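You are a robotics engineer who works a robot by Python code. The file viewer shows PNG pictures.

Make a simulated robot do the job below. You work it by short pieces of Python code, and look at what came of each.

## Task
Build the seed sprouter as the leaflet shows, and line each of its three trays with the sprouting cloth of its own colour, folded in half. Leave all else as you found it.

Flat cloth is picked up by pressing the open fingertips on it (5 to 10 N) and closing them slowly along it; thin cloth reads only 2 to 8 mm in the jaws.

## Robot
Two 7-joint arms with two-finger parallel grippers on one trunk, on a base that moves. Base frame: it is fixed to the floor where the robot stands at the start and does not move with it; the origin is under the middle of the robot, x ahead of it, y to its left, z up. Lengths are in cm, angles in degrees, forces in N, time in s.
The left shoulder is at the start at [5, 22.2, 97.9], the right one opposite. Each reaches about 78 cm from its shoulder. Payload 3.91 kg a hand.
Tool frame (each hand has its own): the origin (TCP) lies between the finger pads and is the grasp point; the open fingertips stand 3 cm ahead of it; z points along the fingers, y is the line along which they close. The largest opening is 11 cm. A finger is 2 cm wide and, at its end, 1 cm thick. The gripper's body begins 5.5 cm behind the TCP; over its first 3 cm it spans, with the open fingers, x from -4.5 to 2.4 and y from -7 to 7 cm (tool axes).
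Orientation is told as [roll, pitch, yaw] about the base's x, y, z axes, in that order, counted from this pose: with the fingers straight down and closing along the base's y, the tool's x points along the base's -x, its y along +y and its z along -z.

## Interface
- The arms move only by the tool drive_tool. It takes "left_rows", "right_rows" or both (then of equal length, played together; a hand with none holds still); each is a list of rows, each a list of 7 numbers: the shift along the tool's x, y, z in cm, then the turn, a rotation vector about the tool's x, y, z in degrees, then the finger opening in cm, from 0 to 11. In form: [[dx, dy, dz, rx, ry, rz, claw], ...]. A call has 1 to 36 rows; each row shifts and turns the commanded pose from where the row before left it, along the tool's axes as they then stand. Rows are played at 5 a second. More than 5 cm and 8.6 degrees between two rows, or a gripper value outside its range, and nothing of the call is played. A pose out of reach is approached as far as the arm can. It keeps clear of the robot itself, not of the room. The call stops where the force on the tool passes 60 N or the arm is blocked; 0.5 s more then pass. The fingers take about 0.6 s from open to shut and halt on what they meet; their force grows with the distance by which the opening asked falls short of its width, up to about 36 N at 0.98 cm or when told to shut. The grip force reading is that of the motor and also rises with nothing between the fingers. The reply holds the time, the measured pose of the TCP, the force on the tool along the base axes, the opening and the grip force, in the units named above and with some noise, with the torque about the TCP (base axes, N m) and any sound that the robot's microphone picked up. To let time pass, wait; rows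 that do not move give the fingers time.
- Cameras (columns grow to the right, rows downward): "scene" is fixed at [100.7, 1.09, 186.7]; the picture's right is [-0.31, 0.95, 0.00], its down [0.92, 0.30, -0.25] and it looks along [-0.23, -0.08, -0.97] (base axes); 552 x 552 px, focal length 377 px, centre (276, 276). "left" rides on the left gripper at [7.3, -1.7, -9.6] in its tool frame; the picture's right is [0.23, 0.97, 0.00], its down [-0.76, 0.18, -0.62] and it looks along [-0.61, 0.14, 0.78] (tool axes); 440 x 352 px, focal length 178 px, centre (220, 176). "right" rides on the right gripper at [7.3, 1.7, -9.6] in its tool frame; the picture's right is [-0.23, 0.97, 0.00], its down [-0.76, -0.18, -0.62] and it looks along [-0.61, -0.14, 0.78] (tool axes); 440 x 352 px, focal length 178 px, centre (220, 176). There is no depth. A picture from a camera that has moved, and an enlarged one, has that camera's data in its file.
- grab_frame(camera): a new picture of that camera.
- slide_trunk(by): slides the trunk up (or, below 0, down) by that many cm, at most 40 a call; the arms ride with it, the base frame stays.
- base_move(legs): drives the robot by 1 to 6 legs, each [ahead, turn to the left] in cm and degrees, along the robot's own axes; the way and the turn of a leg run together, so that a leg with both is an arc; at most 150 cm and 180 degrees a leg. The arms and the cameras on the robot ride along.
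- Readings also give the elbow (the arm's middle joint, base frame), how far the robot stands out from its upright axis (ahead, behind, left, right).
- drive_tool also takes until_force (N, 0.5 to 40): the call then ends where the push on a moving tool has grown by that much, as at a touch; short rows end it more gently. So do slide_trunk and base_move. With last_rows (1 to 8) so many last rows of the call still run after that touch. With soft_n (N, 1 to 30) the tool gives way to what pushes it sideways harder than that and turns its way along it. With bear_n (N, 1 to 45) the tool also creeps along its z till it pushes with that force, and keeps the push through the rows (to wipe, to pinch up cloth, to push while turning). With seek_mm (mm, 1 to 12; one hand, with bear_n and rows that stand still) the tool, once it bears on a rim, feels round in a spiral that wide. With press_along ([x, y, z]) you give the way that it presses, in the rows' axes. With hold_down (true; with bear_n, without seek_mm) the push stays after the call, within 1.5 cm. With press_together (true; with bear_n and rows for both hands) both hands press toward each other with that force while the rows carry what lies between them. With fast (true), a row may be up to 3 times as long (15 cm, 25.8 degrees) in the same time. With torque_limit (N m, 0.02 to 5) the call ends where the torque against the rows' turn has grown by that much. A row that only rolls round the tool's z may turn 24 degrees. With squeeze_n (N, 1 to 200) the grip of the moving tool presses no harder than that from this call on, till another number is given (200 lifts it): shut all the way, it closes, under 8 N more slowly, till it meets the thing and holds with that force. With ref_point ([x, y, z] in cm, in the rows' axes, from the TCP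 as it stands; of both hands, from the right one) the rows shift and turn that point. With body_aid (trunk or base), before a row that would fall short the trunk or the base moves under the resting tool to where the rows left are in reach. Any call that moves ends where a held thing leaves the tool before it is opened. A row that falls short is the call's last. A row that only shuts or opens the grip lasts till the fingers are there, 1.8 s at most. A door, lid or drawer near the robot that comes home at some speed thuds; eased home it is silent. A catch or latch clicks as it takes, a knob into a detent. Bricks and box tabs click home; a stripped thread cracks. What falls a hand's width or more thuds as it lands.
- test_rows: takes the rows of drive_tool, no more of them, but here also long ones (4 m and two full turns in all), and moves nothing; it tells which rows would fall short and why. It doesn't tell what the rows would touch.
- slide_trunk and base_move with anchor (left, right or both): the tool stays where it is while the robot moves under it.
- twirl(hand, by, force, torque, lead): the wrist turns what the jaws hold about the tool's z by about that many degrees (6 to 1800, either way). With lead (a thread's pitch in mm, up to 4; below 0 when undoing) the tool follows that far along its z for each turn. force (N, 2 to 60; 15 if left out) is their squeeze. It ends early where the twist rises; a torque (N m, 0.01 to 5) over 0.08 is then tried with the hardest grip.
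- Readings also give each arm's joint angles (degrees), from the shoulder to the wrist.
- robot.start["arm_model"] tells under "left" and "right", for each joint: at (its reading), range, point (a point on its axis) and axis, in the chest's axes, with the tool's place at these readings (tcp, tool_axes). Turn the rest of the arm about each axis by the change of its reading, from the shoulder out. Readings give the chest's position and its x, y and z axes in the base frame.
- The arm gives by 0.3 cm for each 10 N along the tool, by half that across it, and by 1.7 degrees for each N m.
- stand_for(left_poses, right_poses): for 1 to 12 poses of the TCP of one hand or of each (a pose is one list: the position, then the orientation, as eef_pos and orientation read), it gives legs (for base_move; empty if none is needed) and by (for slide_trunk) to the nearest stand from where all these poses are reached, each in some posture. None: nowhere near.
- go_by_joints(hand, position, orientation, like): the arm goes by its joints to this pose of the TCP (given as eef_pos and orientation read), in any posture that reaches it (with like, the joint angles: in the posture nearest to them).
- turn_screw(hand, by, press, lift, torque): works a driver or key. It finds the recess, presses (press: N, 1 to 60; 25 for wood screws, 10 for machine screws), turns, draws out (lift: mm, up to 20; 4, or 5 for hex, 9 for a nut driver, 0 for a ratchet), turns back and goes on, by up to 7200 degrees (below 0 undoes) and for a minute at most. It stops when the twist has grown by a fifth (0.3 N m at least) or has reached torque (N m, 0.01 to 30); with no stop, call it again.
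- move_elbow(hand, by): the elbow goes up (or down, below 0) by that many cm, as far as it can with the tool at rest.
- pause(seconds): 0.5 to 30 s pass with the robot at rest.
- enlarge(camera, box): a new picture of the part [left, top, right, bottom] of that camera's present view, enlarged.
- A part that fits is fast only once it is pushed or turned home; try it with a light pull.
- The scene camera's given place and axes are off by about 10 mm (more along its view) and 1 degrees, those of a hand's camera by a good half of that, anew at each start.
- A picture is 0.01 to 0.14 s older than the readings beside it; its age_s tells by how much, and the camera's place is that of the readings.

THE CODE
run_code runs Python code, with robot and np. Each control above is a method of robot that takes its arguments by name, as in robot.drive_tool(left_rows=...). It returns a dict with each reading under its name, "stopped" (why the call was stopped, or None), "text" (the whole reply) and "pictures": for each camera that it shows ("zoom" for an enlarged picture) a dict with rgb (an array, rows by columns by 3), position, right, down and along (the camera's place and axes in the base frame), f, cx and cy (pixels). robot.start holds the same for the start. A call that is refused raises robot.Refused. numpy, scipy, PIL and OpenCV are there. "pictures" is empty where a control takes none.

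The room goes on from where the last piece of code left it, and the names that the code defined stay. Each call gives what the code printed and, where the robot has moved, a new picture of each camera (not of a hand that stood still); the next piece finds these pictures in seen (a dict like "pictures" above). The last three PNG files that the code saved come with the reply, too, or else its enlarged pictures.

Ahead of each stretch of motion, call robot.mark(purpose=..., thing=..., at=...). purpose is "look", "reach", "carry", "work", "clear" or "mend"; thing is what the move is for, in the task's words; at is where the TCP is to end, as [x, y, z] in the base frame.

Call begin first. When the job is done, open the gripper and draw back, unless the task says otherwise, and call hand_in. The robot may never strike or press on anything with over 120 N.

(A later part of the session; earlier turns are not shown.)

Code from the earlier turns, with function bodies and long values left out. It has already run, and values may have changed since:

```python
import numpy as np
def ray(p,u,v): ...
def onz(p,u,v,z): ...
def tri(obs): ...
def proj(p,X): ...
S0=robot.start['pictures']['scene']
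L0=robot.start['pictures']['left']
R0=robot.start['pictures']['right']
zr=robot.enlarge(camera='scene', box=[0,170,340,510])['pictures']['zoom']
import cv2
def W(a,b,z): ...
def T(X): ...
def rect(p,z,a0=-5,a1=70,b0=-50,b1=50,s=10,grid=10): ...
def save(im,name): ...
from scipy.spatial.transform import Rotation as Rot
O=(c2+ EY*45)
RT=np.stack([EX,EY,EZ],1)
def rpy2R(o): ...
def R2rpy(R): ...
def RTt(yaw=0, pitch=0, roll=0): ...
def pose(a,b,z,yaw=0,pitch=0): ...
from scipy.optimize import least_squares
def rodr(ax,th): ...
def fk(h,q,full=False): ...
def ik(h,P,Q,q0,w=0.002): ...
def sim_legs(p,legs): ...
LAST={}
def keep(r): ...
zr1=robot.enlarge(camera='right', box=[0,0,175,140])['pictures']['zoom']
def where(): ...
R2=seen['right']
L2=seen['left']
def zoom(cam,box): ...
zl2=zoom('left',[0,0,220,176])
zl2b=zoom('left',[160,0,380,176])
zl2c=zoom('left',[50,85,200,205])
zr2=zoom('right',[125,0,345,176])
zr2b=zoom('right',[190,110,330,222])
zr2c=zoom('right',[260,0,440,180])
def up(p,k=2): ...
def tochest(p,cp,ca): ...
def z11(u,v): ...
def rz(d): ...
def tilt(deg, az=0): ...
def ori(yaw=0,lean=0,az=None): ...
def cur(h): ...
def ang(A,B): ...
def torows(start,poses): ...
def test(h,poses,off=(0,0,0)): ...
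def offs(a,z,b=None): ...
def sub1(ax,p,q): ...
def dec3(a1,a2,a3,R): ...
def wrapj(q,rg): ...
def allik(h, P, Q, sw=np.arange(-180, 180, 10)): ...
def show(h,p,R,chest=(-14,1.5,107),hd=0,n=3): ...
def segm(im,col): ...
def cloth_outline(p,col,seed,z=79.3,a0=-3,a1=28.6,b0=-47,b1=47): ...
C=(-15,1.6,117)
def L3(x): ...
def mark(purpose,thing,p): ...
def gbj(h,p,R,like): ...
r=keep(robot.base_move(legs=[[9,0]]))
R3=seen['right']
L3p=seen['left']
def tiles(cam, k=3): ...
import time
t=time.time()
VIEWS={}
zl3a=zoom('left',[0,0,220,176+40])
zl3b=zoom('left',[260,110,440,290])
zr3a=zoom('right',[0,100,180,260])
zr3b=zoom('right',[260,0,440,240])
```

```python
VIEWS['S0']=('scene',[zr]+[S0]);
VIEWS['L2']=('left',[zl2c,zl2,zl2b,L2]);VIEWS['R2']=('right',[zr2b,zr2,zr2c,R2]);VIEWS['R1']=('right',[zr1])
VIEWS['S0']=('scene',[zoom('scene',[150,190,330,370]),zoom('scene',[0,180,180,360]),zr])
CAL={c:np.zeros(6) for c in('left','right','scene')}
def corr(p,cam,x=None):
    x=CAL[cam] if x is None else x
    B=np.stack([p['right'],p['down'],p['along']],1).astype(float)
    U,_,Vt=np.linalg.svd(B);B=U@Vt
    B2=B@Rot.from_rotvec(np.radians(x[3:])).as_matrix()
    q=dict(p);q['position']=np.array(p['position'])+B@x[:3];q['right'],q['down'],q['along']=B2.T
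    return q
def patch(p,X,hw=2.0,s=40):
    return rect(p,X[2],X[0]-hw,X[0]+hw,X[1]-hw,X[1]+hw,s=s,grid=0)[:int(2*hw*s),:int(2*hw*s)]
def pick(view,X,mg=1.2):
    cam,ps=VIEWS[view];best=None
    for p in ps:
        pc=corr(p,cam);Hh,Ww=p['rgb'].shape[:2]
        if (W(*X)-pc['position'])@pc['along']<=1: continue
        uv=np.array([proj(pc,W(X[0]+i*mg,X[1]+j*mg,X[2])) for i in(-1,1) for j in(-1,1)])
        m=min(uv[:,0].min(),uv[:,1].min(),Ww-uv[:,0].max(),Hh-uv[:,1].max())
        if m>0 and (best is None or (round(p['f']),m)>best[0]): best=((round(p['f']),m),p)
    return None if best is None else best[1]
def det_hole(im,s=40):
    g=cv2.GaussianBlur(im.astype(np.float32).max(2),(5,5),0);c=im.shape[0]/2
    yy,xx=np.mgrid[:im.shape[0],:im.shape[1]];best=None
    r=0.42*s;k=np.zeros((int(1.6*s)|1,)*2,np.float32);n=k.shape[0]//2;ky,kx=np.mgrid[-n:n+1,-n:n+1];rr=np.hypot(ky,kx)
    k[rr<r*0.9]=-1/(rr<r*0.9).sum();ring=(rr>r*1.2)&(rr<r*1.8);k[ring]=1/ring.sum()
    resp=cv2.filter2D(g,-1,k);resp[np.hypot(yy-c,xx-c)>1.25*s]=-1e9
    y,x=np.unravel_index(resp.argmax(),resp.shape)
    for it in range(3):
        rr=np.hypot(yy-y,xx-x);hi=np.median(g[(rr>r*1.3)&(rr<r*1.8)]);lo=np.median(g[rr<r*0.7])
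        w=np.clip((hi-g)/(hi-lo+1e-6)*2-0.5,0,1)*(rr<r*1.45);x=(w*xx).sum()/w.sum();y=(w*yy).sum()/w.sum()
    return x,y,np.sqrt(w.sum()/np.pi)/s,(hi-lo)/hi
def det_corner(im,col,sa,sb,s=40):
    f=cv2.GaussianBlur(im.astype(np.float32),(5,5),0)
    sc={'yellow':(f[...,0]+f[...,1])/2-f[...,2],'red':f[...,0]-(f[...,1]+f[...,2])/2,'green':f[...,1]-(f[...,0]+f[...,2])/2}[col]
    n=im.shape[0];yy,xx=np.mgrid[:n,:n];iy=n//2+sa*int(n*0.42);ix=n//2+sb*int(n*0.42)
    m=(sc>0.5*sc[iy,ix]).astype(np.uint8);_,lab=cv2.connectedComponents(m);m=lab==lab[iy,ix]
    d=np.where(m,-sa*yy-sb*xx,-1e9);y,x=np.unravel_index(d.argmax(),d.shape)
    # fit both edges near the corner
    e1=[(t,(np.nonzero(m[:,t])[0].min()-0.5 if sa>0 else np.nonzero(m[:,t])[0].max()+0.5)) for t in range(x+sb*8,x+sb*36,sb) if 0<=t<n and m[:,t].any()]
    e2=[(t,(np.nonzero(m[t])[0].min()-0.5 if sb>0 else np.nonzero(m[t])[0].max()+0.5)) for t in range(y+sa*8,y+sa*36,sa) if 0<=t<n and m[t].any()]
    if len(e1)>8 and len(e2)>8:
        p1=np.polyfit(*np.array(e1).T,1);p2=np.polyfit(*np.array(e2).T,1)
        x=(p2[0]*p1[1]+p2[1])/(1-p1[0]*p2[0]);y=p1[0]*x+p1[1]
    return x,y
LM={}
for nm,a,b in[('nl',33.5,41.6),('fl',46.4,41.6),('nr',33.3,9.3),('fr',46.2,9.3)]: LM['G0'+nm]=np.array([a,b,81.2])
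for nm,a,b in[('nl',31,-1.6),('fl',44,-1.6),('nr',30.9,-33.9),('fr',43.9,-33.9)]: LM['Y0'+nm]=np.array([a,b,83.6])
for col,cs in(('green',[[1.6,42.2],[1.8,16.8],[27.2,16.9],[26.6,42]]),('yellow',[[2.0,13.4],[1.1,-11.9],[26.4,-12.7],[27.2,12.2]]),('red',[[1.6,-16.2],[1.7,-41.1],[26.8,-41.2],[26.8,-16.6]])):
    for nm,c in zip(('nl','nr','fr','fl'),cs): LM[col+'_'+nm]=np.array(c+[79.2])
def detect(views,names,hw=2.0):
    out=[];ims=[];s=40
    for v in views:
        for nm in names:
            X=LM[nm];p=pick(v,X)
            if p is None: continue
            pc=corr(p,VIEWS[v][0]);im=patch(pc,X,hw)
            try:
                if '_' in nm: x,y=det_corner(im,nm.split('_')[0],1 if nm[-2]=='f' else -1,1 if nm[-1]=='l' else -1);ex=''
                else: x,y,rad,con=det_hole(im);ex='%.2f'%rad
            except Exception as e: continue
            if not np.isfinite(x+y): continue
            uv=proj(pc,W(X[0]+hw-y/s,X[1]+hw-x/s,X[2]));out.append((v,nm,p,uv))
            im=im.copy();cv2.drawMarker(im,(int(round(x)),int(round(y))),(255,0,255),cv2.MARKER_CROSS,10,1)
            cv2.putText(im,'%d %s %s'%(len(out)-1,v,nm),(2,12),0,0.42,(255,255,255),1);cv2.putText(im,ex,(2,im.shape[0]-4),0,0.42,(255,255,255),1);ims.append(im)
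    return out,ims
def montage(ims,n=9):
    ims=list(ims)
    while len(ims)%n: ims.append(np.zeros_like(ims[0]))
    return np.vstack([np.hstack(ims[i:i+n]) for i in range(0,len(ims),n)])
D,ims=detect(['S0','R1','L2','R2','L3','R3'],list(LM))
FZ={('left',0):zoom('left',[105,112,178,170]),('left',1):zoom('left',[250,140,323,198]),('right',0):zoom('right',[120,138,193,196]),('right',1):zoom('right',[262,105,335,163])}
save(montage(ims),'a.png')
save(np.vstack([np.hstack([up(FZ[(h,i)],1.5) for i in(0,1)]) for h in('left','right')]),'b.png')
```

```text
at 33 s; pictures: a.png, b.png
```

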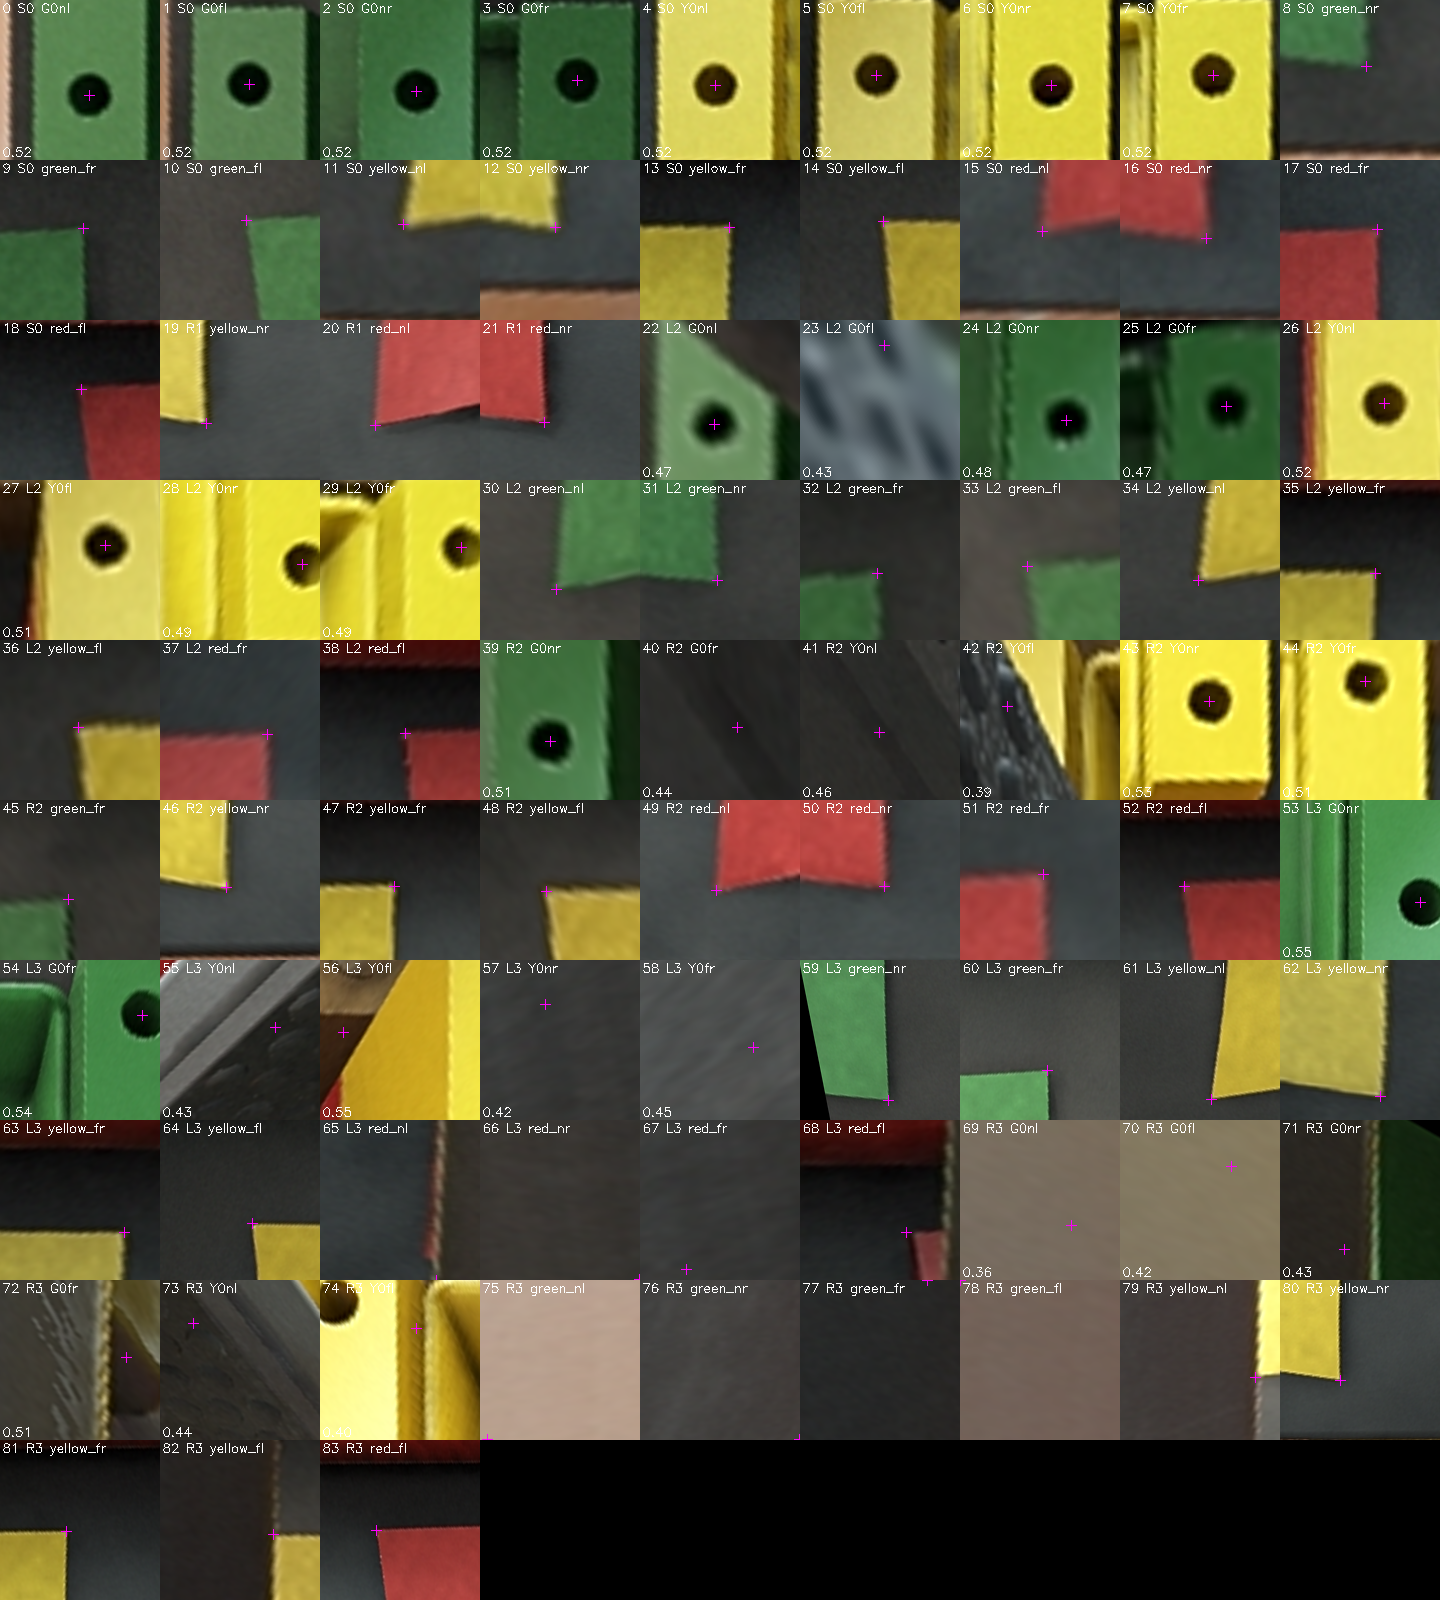

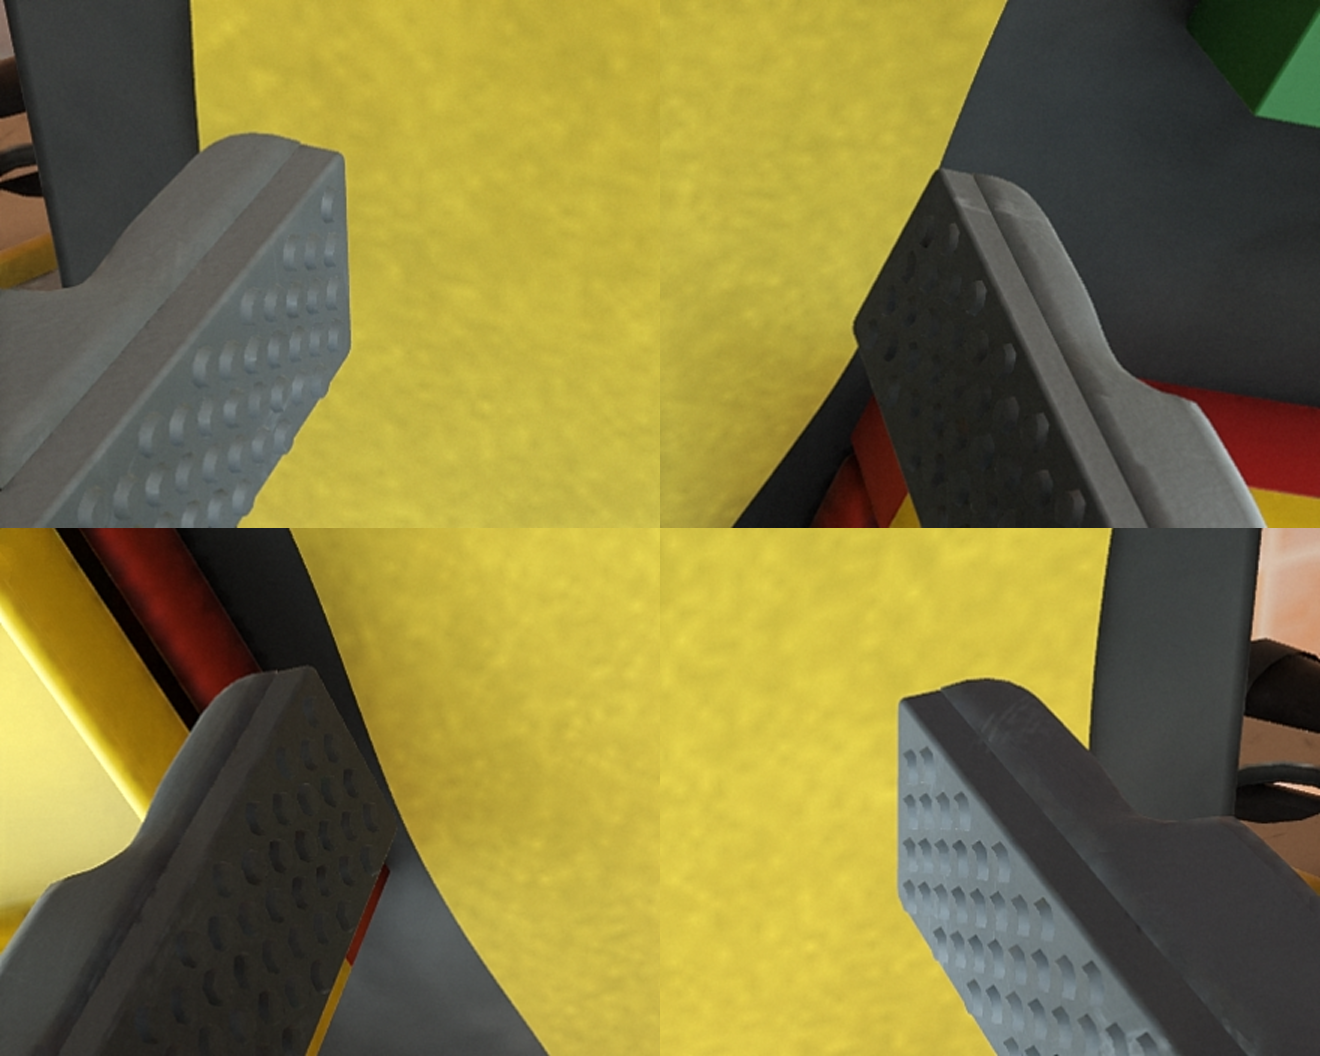

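```python
bad={23,28,29,40,41,42,54,55,56,57,58,65,66,67,82}|set(range(69,80))
OBS=[d for i,d in enumerate(D) if i not in bad]
OBS+= [('L3','Y0fl',zl3b,np.array([636,465])/2.2),('R3','Y0fl',zr3a,np.array([348,529])/2.2)]
def intool(p,h):
    P=np.array(LAST[h+'_eef_pos']);R=rpy2R(LAST[h+'_orientation']);return tochest(p,P,R.T)
print({k:v for k,v in intool(L3p,'left').items() if k!='rgb'});print({k:v for k,v in intool(R3,'right').items() if k!='rgb'})
FOBS=[]
for (h,i),pts in {('left',0):[(344,153),(351,352)],('left',1):[(281,168),(192,328)],('right',0):[(313,137),(398,300)],('right',1):[(239,171),(238,372)]}.items():
    for sx,uv in zip((1,-1),pts): FOBS.append((h,intool(FZ[(h,i)],h),sx,(2*i-1),11.0,np.array(uv)/1.5))
FING=np.array([1.0,0.0,3.0])
VOFF={}
def ba(verbose=True,extra=None):
    global FING
    names=sorted({o[1] for o in OBS});views=sorted({o[0] for o in OBS if VIEWS[o[0]][0]!='scene'})
    x0=np.r_[CAL['left'],CAL['right'],CAL['scene'],FING,np.concatenate([LM[n] for n in names]),np.zeros(6*len(views))]
    ni={n:21+3*i for i,n in enumerate(names)};vi={v:21+3*len(names)+6*i for i,v in enumerate(views)};ci={'left':0,'right':6,'scene':12}
    pre=[]
    for v,n,p,uv in OBS:
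        B=np.stack([p['right'],p['down'],p['along']],1).astype(float);U,_,Vt=np.linalg.svd(B);B=U@Vt
        pre.append((ci[VIEWS[v][0]],vi.get(v,-1),ni[n],B,np.array(p['position'],float),np.array([(uv[0]-p['cx'])/p['f'],(uv[1]-p['cy'])/p['f']]),(0.0006 if VIEWS[v][0]=='scene' else 0.0012)*(1.6 if '_' in n else 1)))
    C_=np.array([q[0] for q in pre]);V_=np.array([q[1] for q in pre]);N_=np.array([q[2] for q in pre]);B_=np.array([q[3] for q in pre]);P_=np.array([q[4] for q in pre]);U_=np.array([q[5] for q in pre]);S_=np.array([q[6] for q in pre])
    def f(x,split=False):
        c=x[C_[:,None]+np.arange(6)]+np.where(V_[:,None]>=0,x[V_[:,None]+np.arange(6)],0)
        X=O+x[N_[:,None]+np.arange(3)]@RT.T
        d=np.einsum('nij,ni->nj',B_,X-P_)-c[:,:3];d=Rot.from_rotvec(np.radians(c[:,3:])).inv().apply(d)
        r=((d[:,:2]/d[:,2:]-U_)/S_[:,None])
        rf=[]
        for h,p,sx,sy,op,uv in FOBS:
            pc=corr(p,h,x[ci[h]:ci[h]+6]);rf+=list((proj(pc,[sx*x[18],sy*(op/2+x[19]),x[20]])-uv)/p['f']/0.002)
        pr=np.r_[x[0:3]/0.5,x[3:6]/0.55,x[6:9]/0.5,x[9:12]/0.55,x[12:15]/1.2,x[15:18]/1.0,(x[18]-1)/0.1,x[19]/0.1,(x[20]-3)/0.1]
        vv=x[21+3*len(names):].reshape(-1,6);pr=np.r_[pr,(vv[:,:3]/0.06).ravel(),(vv[:,3:]/0.08).ravel()]
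        if extra: pr=np.r_[pr,extra({n:x[ni[n]:ni[n]+3] for n in names})]
        if split: return r,np.array(rf)
        return np.r_[r.ravel(),rf,pr]
    s=least_squares(f,x0,loss='soft_l1',f_scale=2.0)
    x=s.x;cov=np.linalg.pinv(s.jac.T@s.jac);sd=np.sqrt(np.diag(cov))
    for c in ci: CAL[c]=x[ci[c]:ci[c]+6]
    FING=x[18:21]
    for n in names: LM[n]=x[ni[n]:ni[n]+3]
    for v in views: VOFF[v]=x[vi[v]:vi[v]+6]
    r,rf=f(x,True)
    if verbose:
        for c in ci: print(c,CAL[c],'+-',sd[ci[c]:ci[c]+6])
        print('fing',FING,'res',rf.round(1));print('rms',np.sqrt((r**2).mean()),[(OBS[i][0],OBS[i][1],r[i].round(1).tolist()) for i in range(len(OBS)) if np.abs(r[i]).max()>2.5])
    return {n:sd[ni[n]:ni[n]+3] for n in names}
sd=ba()
for n in sd: print(n,LM[n],sd[n])
print(VOFF)
```

```text
{'position': array([ 7.38, -1.76, -9.57]), 'right': array([ 0.23,  0.97, -0.  ]), 'down': array([-0.76,  0.18, -0.62]), 'along': array([-0.61,  0.14,  0.78]), 'f': 178.0, 'cx': 220.0, 'cy': 176.0, 'age_s': 0.107}
{'position': array([ 7.25,  1.54, -9.64]), 'right': array([-0.23,  0.97, -0.  ]), 'down': array([-0.76, -0.18, -0.62]), 'along': array([-0.61, -0.14,  0.78]), 'f': 178.0, 'cx': 220.0, 'cy': 176.0, 'age_s': 0.091}
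left [ 0.63 -0.2   0.02 -0.17 -0.09 -0.54] +- [0.04 0.07 0.15 0.14 0.13 0.1 ]
right [ 0.12  0.14 -0.37  0.08 -0.09  0.13] +- [0.04 0.07 0.15 0.14 0.11 0.08]
scene [-0.25 -0.52 -0.05 -0.54 -0.26 -0.42] +- [0.39 0.56 0.33 0.29 0.22 0.11]
fing [0.97 0.02 3.01] res [ 0.1 -0.2  0.1  0.3 -0.3 -0.1  0.4  0.2 -0.3 -0.4  0.3 -0.8  0.2  0.6
  0.3  0.3]
rms 0.21685793000526654 []
G0fl [45.83 44.07 78.38] [0.16 0.15 0.11]
G0fr [44.85  8.92 82.64] [0.15 0.12 0.27]
G0nl [31.73 40.94 82.63] [0.17 0.27 0.38]
G0nr [31.86  8.83 82.75] [0.09 0.07 0.16]
Y0fl [42.74 -1.58 85.7 ] [0.11 0.08 0.16]
Y0fr [ 42.88 -33.6   85.73] [0.16 0.1  0.27]
Y0nl [29.78 -1.6  85.69] [0.1  0.08 0.23]
Y0nr [ 29.92 -33.66  85.74] [0.13 0.09 0.27]
green_fl [25.83 42.05 79.76] [0.19 0.39 0.57]
green_fr [26.44 17.02 79.89] [0.1  0.08 0.2 ]
green_nl [ 0.59 43.33 77.31] [0.14 0.13 0.08]
green_nr [ 1.19 16.74 80.07] [0.09 0.08 0.2 ]
red_fl [ 26.32 -16.17  79.8 ] [0.08 0.07 0.19]
red_fr [ 26.42 -41.06  80.09] [0.12 0.13 0.26]
red_nl [  1.14 -16.02  79.93] [0.07 0.1  0.25]
red_nr [  1.27 -40.97  79.9 ] [0.07 0.08 0.25]
yellow_fl [26.62 12.37 79.92] [0.09 0.08 0.19]
yellow_fr [ 25.84 -12.56  79.95] [0.08 0.07 0.18]
yellow_nl [ 1.44 13.39 80.09] [0.08 0.07 0.19]
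yellow_nr [  0.7  -11.55  79.98] [0.06 0.06 0.17]
{'L2': array([-0.04, -0.02,  0.02,  0.02, -0.05,  0.  ]), 'L3': array([ 0.01, -0.01, -0.03, -0.01,  0.02, -0.01]), 'R1': array([-0.  ,  0.01,  0.01, -0.03,  0.01, -0.02]), 'R2': array([-0.03, -0.01, -0.03,  0.02, -0.01, -0.02]), 'R3': array([-0.03,  0.02,  0.02, -0.01, -0.03,  0.  ])}
at 33 s; pictures: none, as the robot has not moved
```

```python
from scipy.ndimage import uniform_filter1d
def plan(wl=None,wr=None,v=4.0,w=7.0,blend=1.0,ease=1.5,start=None):
    H={h:[(start or {}).get(h) or cur(h)]+[(np.array(p,float),R,o) for p,R,o in x] for h,x in(('left',wl),('right',wr)) if x}
    m=len(next(iter(H.values())));vs=np.broadcast_to(v,m-1)
    seg=[max(max(np.linalg.norm(x[i+1][0]-x[i][0])/vs[i],ang(x[i][1],x[i+1][1])/w,abs(x[i+1][2]-x[i][2])/3.0,0.05) for x in H.values()) for i in range(m-1)]
    cs=np.r_[0,np.cumsum(seg)];tot=cs[-1];n=int(np.ceil(tot+ease));K=20
    tt=np.linspace(0,n,n*K+1);sp=np.minimum(1,np.minimum(tt+0.15,n-tt+0.05)/max(ease,1e-3));s=np.r_[0,np.cumsum((sp[1:]+sp[:-1])/2)];s=s/s[-1]*tot
    out={}
    for h,x in H.items():
        q=np.array([Rot.from_matrix(a[1]).as_quat() for a in x])
        for i in range(1,m): q[i]*=np.sign(q[i]@q[i-1])
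        V=np.c_[np.array([a[0] for a in x]),q,[a[2] for a in x]]
        def at(u):
            i=min(np.searchsorted(cs,u,side='right')-1,m-2);f=(u-cs[i])/seg[i];r=V[i]*(1-f)+V[i+1]*f
            th=np.arccos(np.clip(q[i]@q[i+1],-1,1))
            if th>1e-3: r[3:7]=(np.sin((1-f)*th)*q[i]+np.sin(f*th)*q[i+1])/np.sin(th)
            return r
        ps=[]
        for u in s[K::K]:
            bw=min(blend,u,tot-u);r=np.mean([at(u+e) for e in np.linspace(-bw,bw,11)],0) if bw>1e-6 else at(min(u,tot))
            ps.append((r[:3],Rot.from_quat(r[3:7]).as_matrix(),r[7]))
        out[h]=ps
    return out
def rowsof(pl,start=None): return {h+'_rows':torows((start or {}).get(h) or cur(h),pl[h]) for h in pl}
LOG=[]
def drive(rows,quiet=False,**kw):
    r=keep(robot.drive_tool(**rows,**kw));LOG.append(r['text'])
    known=('time','left_','right_','trunk travel','robot x','stands out','chest ','at ')
    ex=[l for l in r['text'].split('\n') if not l.startswith(known)]
    if not quiet or ex or r['stopped']: print('t',r['time'],'stopped',r['stopped'],ex)
    return r
def go(wl=None,wr=None,check=True,pk={},**kw):
    pl=plan(wl,wr,**pk);rows=rowsof(pl);n=len(next(iter(rows.values())))
    assert n<=36,n
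    if check:
        t=robot.test_rows(**rows)['text']
        if 'short' in t and 'would fall short' in t: print('NOT PLAYED:',t);raise RuntimeError(t)
    return drive(rows,**kw)
mark('reach','yellow cloth',(13.96,10.4,83))
pl=plan([((13.96,10.4,83.7),ori(-91.8),5)],[((13.34,-9.9,83.7),ori(88.2),5)],v=3)
print(np.round(rowsof(pl)['left_rows'],2));print(robot.test_rows(**rowsof(pl))['text'])
r=go([((13.96,10.4,83.7),ori(-91.8),5)],[((13.34,-9.9,83.7),ori(88.2),5)],pk=dict(v=3));where();print(r['pictures'].keys())
for h in('left','right'):
    p=robot.grab_frame(camera=h)['pictures'][h];print(intool(p,h)['position'],p['position'])
```

```text
[[ 0.01 -0.05  1.14 -0.01 -0.01 -0.02 10.45]
 [ 0.02 -0.11  2.51 -0.02 -0.02 -0.04  9.22]
 [ 0.02 -0.12  2.62 -0.02 -0.02 -0.04  7.94]
 [ 0.02 -0.12  2.62 -0.02 -0.02 -0.04  6.66]
 [ 0.02 -0.11  2.44 -0.02 -0.02 -0.04  5.47]
 [ 0.01 -0.05  0.96 -0.01 -0.01 -0.02  5.  ]]
every row is in reach
t 35.1 stopped None ["left joints allow a turn about the tool's z of: [190.0, -190.0]", "right joints allow a turn about the tool's z of: [190.0, -190.0]"]
base [-15.15   1.43] 0.6 chest [-15.26   1.58 116.97]
left [13.94 10.42 83.73] [  0.2   0.  -92. ] open 5.01 grip 0.0 F [ 0.33 -0.55  0.4 ] q [81.6, 30.5, -112.9, 123.6, 67.8, -72.1, 5.6] elbow [ 15.63  37.58 112.3 ]
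right [13.36 -9.89 83.68] [ 0.1  0.2 88.1] open 5.01 grip 0.0 F [0.21 0.78 0.1 ] q [84.3, 36.2, -117.1, 127.5, 66.8, -69.5, 9.0] elbow [ 14.94 -36.53 113.6 ]
dict_keys([])
[ 7.38 -1.76 -9.56] [111.98 -51.02  93.28]
[ 7.25  1.54 -9.63] [107.98 -16.33  93.34]
at 35 s; pictures: scene, right, left
```

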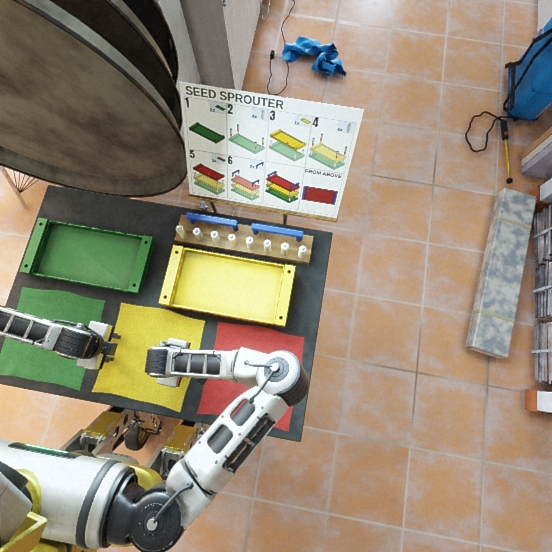

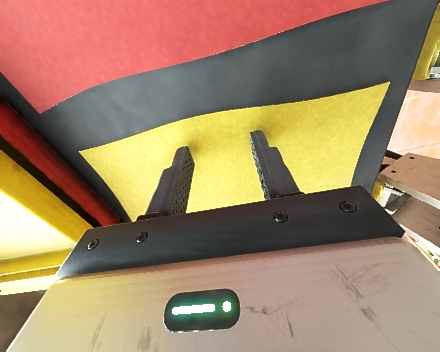

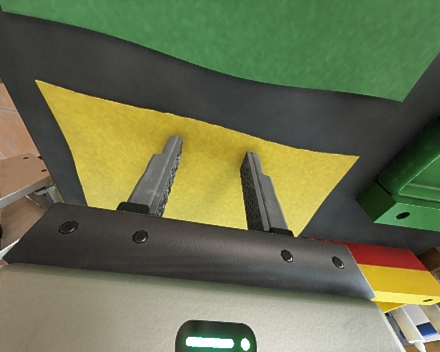

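```python
HS={'left':[],'right':[]}
def sample(h,p,r=None):
    r=r or LAST
    HS[h].append((np.array(r[h+'_eef_pos']),rpy2R(r[h+'_orientation']),np.array(p['position']),np.stack([p['right'],p['down'],p['along']],1)))
sample('left',L0,robot.start);sample('right',R0,robot.start)
sample('left',seen['left']);sample('right',seen['right'])
for h in HS:
    A=np.vstack([np.c_[s[1],np.eye(3)] for s in HS[h]]);b=np.concatenate([s[2]-s[0] for s in HS[h]])
    m0=np.array([7.3,-1.7 if h=='left' else 1.7,-9.6])
    x=np.linalg.lstsq(np.vstack([A,0.1*np.eye(6)[:3]]),np.r_[b,0.1*m0],rcond=None)[0];print(h,x,(A@x-b).round(2))
VIEWS['L4']=('left',[zoom('left',b) for b in([0,40,140,152],[300,60,440,172],[320,150,440,246])]);VIEWS['R4']=('right',[zoom('right',b) for b in([0,80,140,192],[300,20,440,132])])
D,ims=detect(['L4','R4'],['yellow_nl','yellow_fl','yellow_nr','yellow_fr','green_fr','red_fl','G0nr']);save(montage(ims),'a.png')
mark('work','yellow cloth',(13.96,10.4,83))
rows=[[0,0,0,0,0,0,5]]*4+[[0,0,0,0,0,0,float(o)] for o in np.linspace(4.6,0,12)]+[[0,0,0,0,0,0,0]]*2
r=drive(dict(left_rows=rows,right_rows=rows),bear_n=7);where()
```

```text
left [ 7.27 -1.7  -9.6   0.07 -0.11 -0.05] [-0.  0.  0.  0. -0. -0.]
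right [ 7.26  1.68 -9.6  -0.13 -0.02  0.04] [-0. -0. -0.  0.  0.  0.]
t 39.6 stopped None ["left joints allow a turn about the tool's z of: [190.0, -200.0]", "right joints allow a turn about the tool's z of: [200.0, -190.0]"]
base [-15.15   1.43] 0.6 chest [-15.32   1.58 116.97]
left [13.98 10.36 83.15] [  0.4  -0.3 -91.9] open 0.23 grip 35.9 F [ 0.55 -1.89  6.6 ] q [80.6, 30.5, -113.1, 122.9, 66.7, -71.6, 5.5] elbow [ 15.53  37.6  111.9 ]
right [13.33 -9.85 83.04] [ 0.  -0.1 88.4] open 0.22 grip 36.0 F [-1.12  1.37  6.4 ] q [83.3, 36.1, -117.4, 126.8, 65.6, -68.9, 8.6] elbow [ 14.84 -36.51 113.1 ]
at 40 s; pictures: scene, right, left, a.png
```

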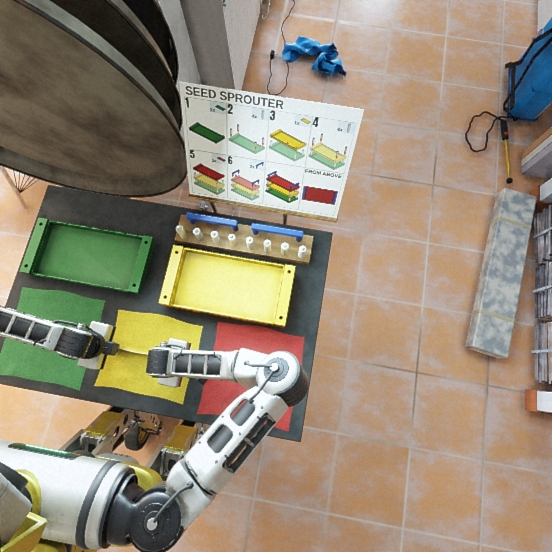

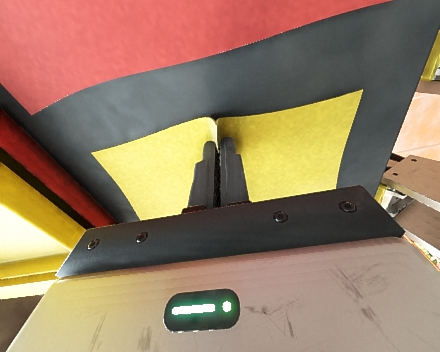

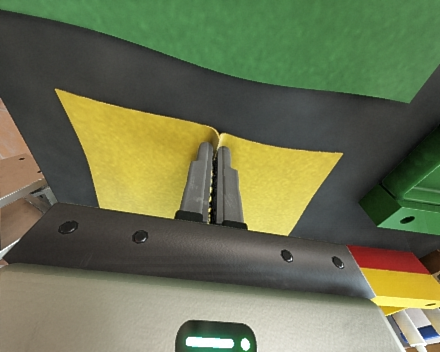

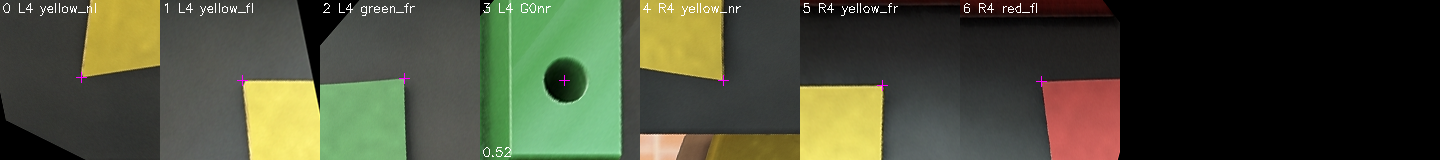

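```python
OBS+=D
DELTA={'left':np.array([0.07,-0.11,-0.05]),'right':np.array([-0.13,-0.02,0.04])}
def cur(h):
    return T(np.array(LAST[h+'_eef_pos'])+DELTA[h]),RT.T@rpy2R(LAST[h+'_orientation']),LAST[h+'_opening']
for i,o in enumerate(FOBS):   # restate finger views against the nominal mount
    h=o[0];p=dict(o[1]);p['position']=np.array([7.27,-1.69 if h=='left' else 1.69,-9.6]);FOBS[i]=(h,p)+o[2:]
sd=ba()
def two(c,sep,psi=0,lean=0,op=0):
    out=[]
    for sg in(1,-1):
        R=ori(-90*sg+psi,lean,psi);tip=np.array(c,float)+rz(psi)@np.array([0,sg*sep/2,0]);out.append((tip-3*R[:,2],R,op))
    return out
def split(ws): return [w[0] for w in ws],[w[1] for w in ws]
cl,cr=cur('left')[0],cur('right')[0];sep=np.linalg.norm(cl-cr)+0.15;c0=(cl+cr)/2;print(cl,cr,sep)
ws=[two((c0[0],c0[1],88),sep,-1.8,0),two((c0[0]+4,c0[1]-2,97.5),sep,-1.5,6),two((43,-17.6,97.5),sep,0.15,25)]
wl,wr=split(ws)
def gocloth(ws,**pk):
    wl,wr=split(ws);st={h:cur(h)[:2]+(ws[0][0][2],) for h in('left','right')}
    return go(wl,wr,pk=dict(start=st,**pk))
mark('carry','yellow cloth',wl[-1][0])
r=gocloth(ws,v=[2,2.5,2.5],blend=1.5,ease=2.5);where()
```

```text
left [ 0.57 -0.35 -0.04 -0.3  -0.   -0.55] +- [0.04 0.07 0.12 0.12 0.11 0.1 ]
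right [-0.07  0.23 -0.36  0.16  0.06  0.16] +- [0.04 0.07 0.12 0.12 0.11 0.08]
scene [-0.19 -0.36 -0.18 -0.43 -0.28 -0.46] +- [0.39 0.54 0.31 0.28 0.21 0.11]
fing [0.97 0.02 3.01] res [ 0.  -0.3 -0.1  0.2 -0.4 -0.   0.2  0.2 -0.5 -0.4  0.1 -0.6  0.   0.6
  0.   0.3]
rms 0.2121935651604955 []
[13.93 10.48 83.1 ] [13.46 -9.85 83.08] 20.4839445263333
t 44.7 stopped None ["left joints allow a turn about the tool's z of: [140.0, -200.0]", "right joints allow a turn about the tool's z of: [220.0, -120.0]"]
base [-15.15   1.43] 0.6 chest [-15.26   1.58 116.99]
left [41.8  -7.5  99.75] [ 24.5   0.2 -89.7] open 0.23 grip 35.7 F [-1.48 -1.92  0.2 ] q [94.4, -10.6, -98.2, 52.0, 76.7, -74.8, -24.5] elbow [ 18.48  16.69 118.9 ]
right [ 41.57 -27.95  99.82] [-25.1   0.1  89.9] open 0.22 grip 35.9 F [-2.05  2.71 -1.6 ] q [99.7, 53.5, -103.6, 90.1, 79.6, -64.4, -49.4] elbow [  9.17 -43.2  119.8 ]
at 45 s; pictures: scene, right, left
```

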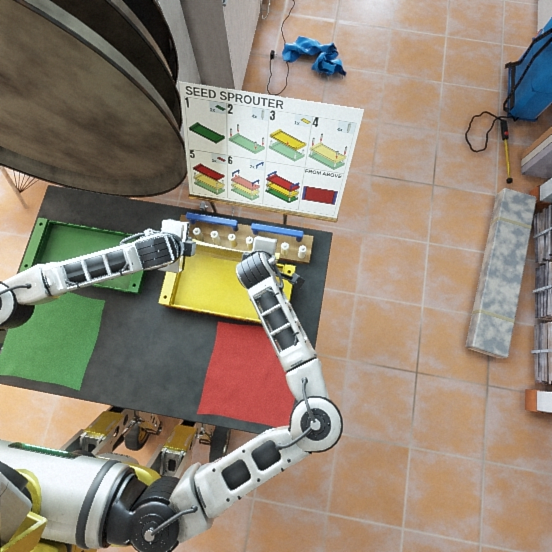

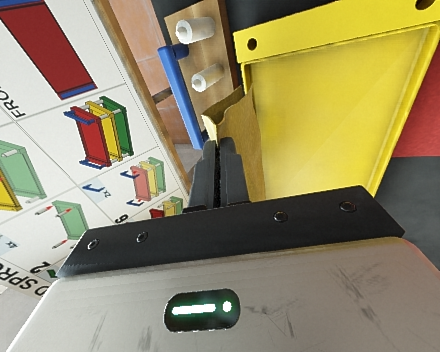

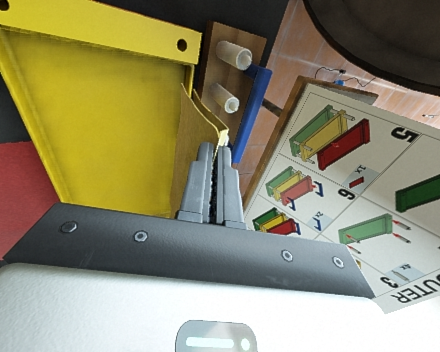

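```python
zl5=zoom('left',[150,20,290,160]);zr5=zoom('right',[150,10,290,160])
VIEWS['L5']=('left',[zl5,zoom('left',[0,0,73,58]),zoom('left',[165,25,275,113])]);VIEWS['R5']=('right',[zr5,zoom('right',[367,0,440,58]),zoom('right',[160,10,270,98])])
VIEWS['S5']=('scene',[zoom('scene',[165,195,257,287]),zoom('scene',[235,200,327,292])])
L5=seen['left'];R5=seen['right']
save(np.hstack([up(zl5,2),up(zr5,2)]),'a.png')
save(up(zoom('scene',[150,190,330,340]),1.5),'b.png')
D,ims=detect(['L5','R5'],['Y0nl','Y0fl','Y0nr','Y0fr']);save(montage(ims),'c.png')
```

```text
at 45 s; pictures: a.png, b.png, c.png
```

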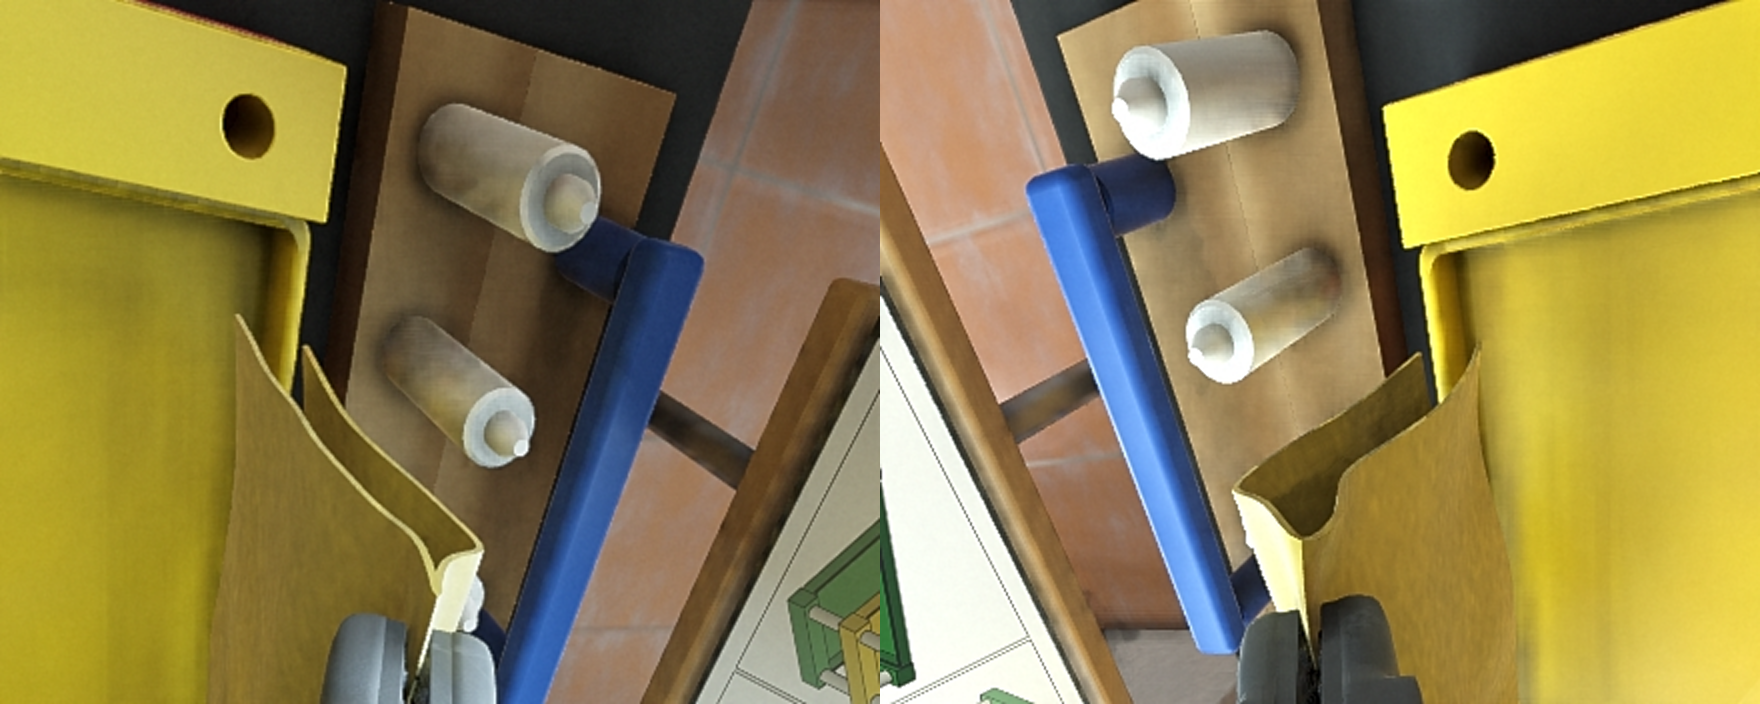

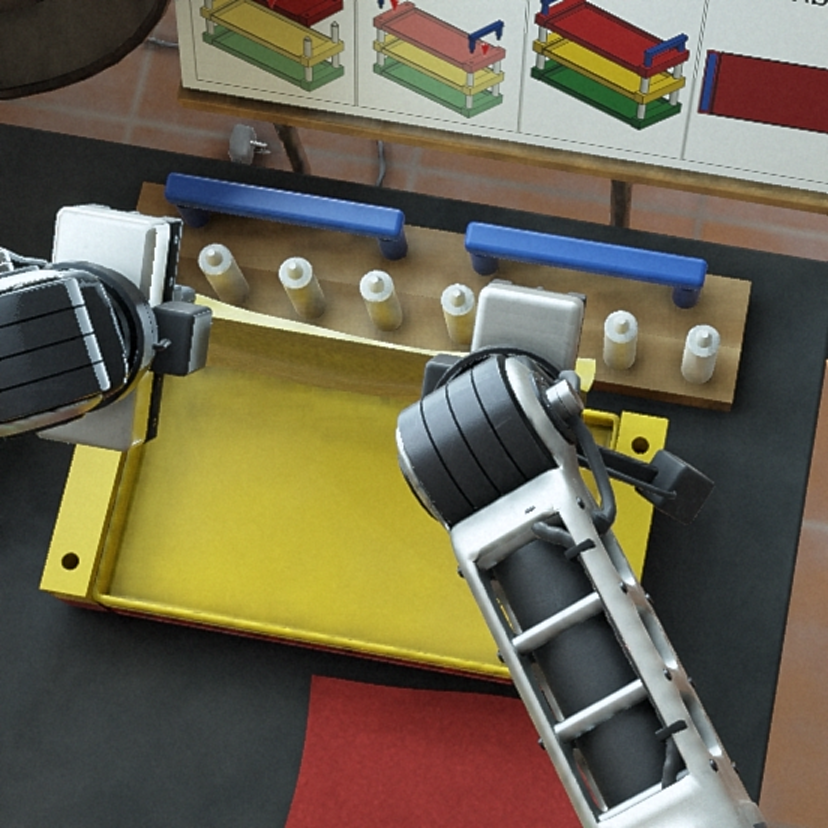

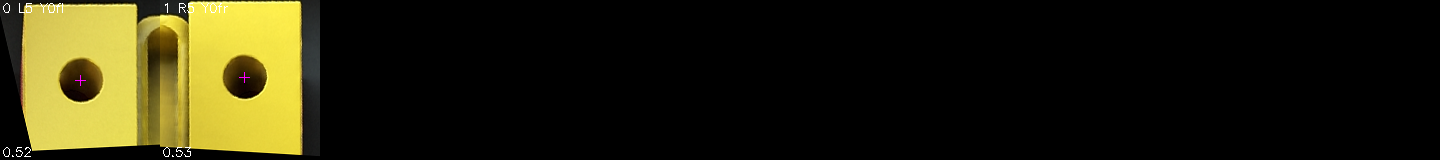

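```python
OBS+=D
def onplane(p,cam,u,v,axis,val):
    o,d=ray(corr(p,cam),u,v);o=T(o);d=RT.T@d;return o+d*(val-o[axis])/d[axis]
for u,v in[(237,314),(305,346),(480,548),(437,590)]: print('L',onplane(zl5,'left',u/2,v/2,1,-5.1))
for u,v in[(601,343),(541,353),(356,490),(440,535)]: print('R',onplane(zr5,'right',u/2,v/2,1,-30.1))
print('tips',[cur(h)[0]+3*cur(h)[1][:,2] for h in('left','right')])
za=zoom('scene',[165,195,257,287]);zb=zoom('scene',[235,200,327,292])
save(np.hstack([up(za,1.5)[100:550],up(zb,1.5)[150:600]]),'a.png')
save(np.vstack([rect(corr(L5,'left'),85.7,27,46,-16,3,s=30,grid=2),rect(corr(R5,'right'),85.7,27,46,-38,-19,s=30,grid=2)]),'b.png')
```

```text
L [42.92 -5.1  85.63]
L [43.98 -5.1  87.43]
L [43.79 -5.1  96.9 ]
L [42.47 -5.1  98.2 ]
R [ 43.02 -30.1   86.36]
R [ 44.55 -30.1   86.49]
R [ 45.45 -30.1   94.77]
R [ 42.59 -30.1   96.94]
tips [array([42.99, -7.37, 96.97]), array([ 42.97, -27.96,  97.14])]
at 45 s; pictures: a.png, b.png
```

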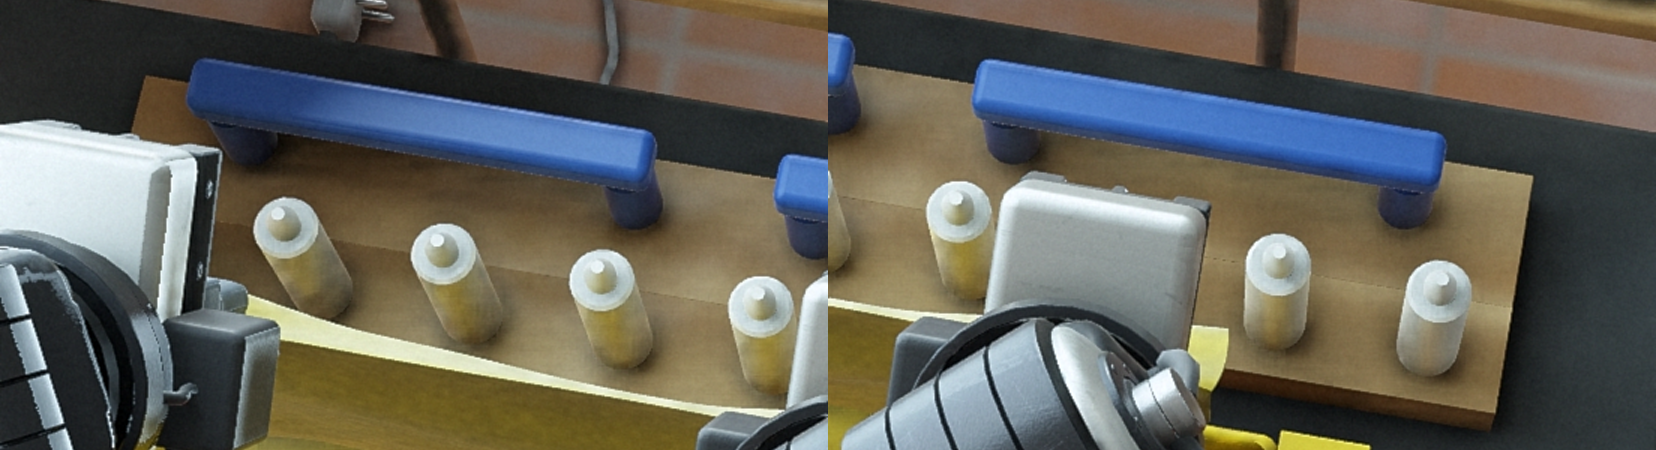

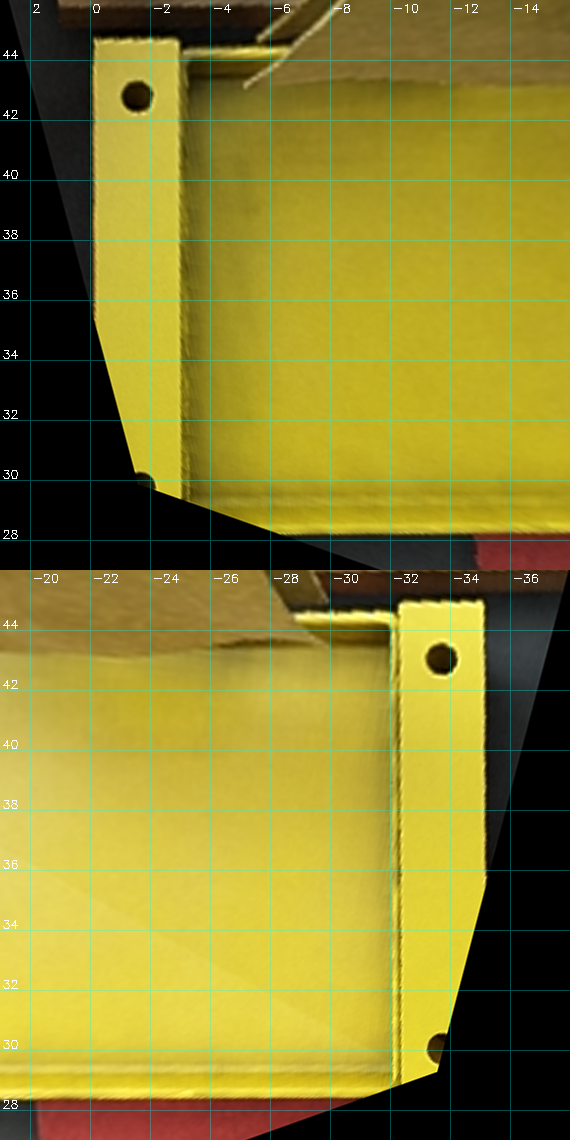

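```python
ws=[two((42.4,-17.6,93.9),sep,0.3,25),two((40.3,-17.6,92.0),sep,0.3,26),two((37,-17.6,89.2),sep,0.3,28),two((34,-17.6,86.4),sep,0.3,30),two((31.9,-17.6,84.5),sep,0.3,30)]
mark('work','yellow cloth',ws[-1][0][0])
r=gocloth(ws,v=1.1,blend=1.2,ease=2);where()
print('tips',[cur(h)[0]+3*cur(h)[1][:,2] for h in('left','right')])
save(np.hstack([up(zoom('left',[40,40,340,250]),2),up(zoom('right',[100,40,400,250]),2)]),'a.png')
```

```text
t 49.4 stopped None ["left joints allow a turn about the tool's z of: [190.0, -210.0]", "right joints allow a turn about the tool's z of: [200.0, -160.0]"]
base [-15.15   1.43] 0.6 chest [-15.25   1.58 117.03]
left [30.5  -7.51 87.1 ] [ 30.1   0.  -89.8] open 0.23 grip 36.0 F [ 1.05 -1.16  0.  ] q [86.7, -6.1, -112.6, 83.4, 57.1, -70.7, 11.8] elbow [ 18.91  19.06 114.6 ]
right [ 30.27 -27.93  87.11] [-29.6  -0.3  90.6] open 0.22 grip 36.3 F [-1.09  3.79 -1.  ] q [85.9, 68.1, -112.8, 115.7, 46.9, -50.8, -23.7] elbow [  2.93 -47.38 115.3 ]
tips [array([31.95, -7.39, 84.45]), array([ 31.89, -27.9 ,  84.54])]
at 49 s; pictures: scene, right, left, a.png
```

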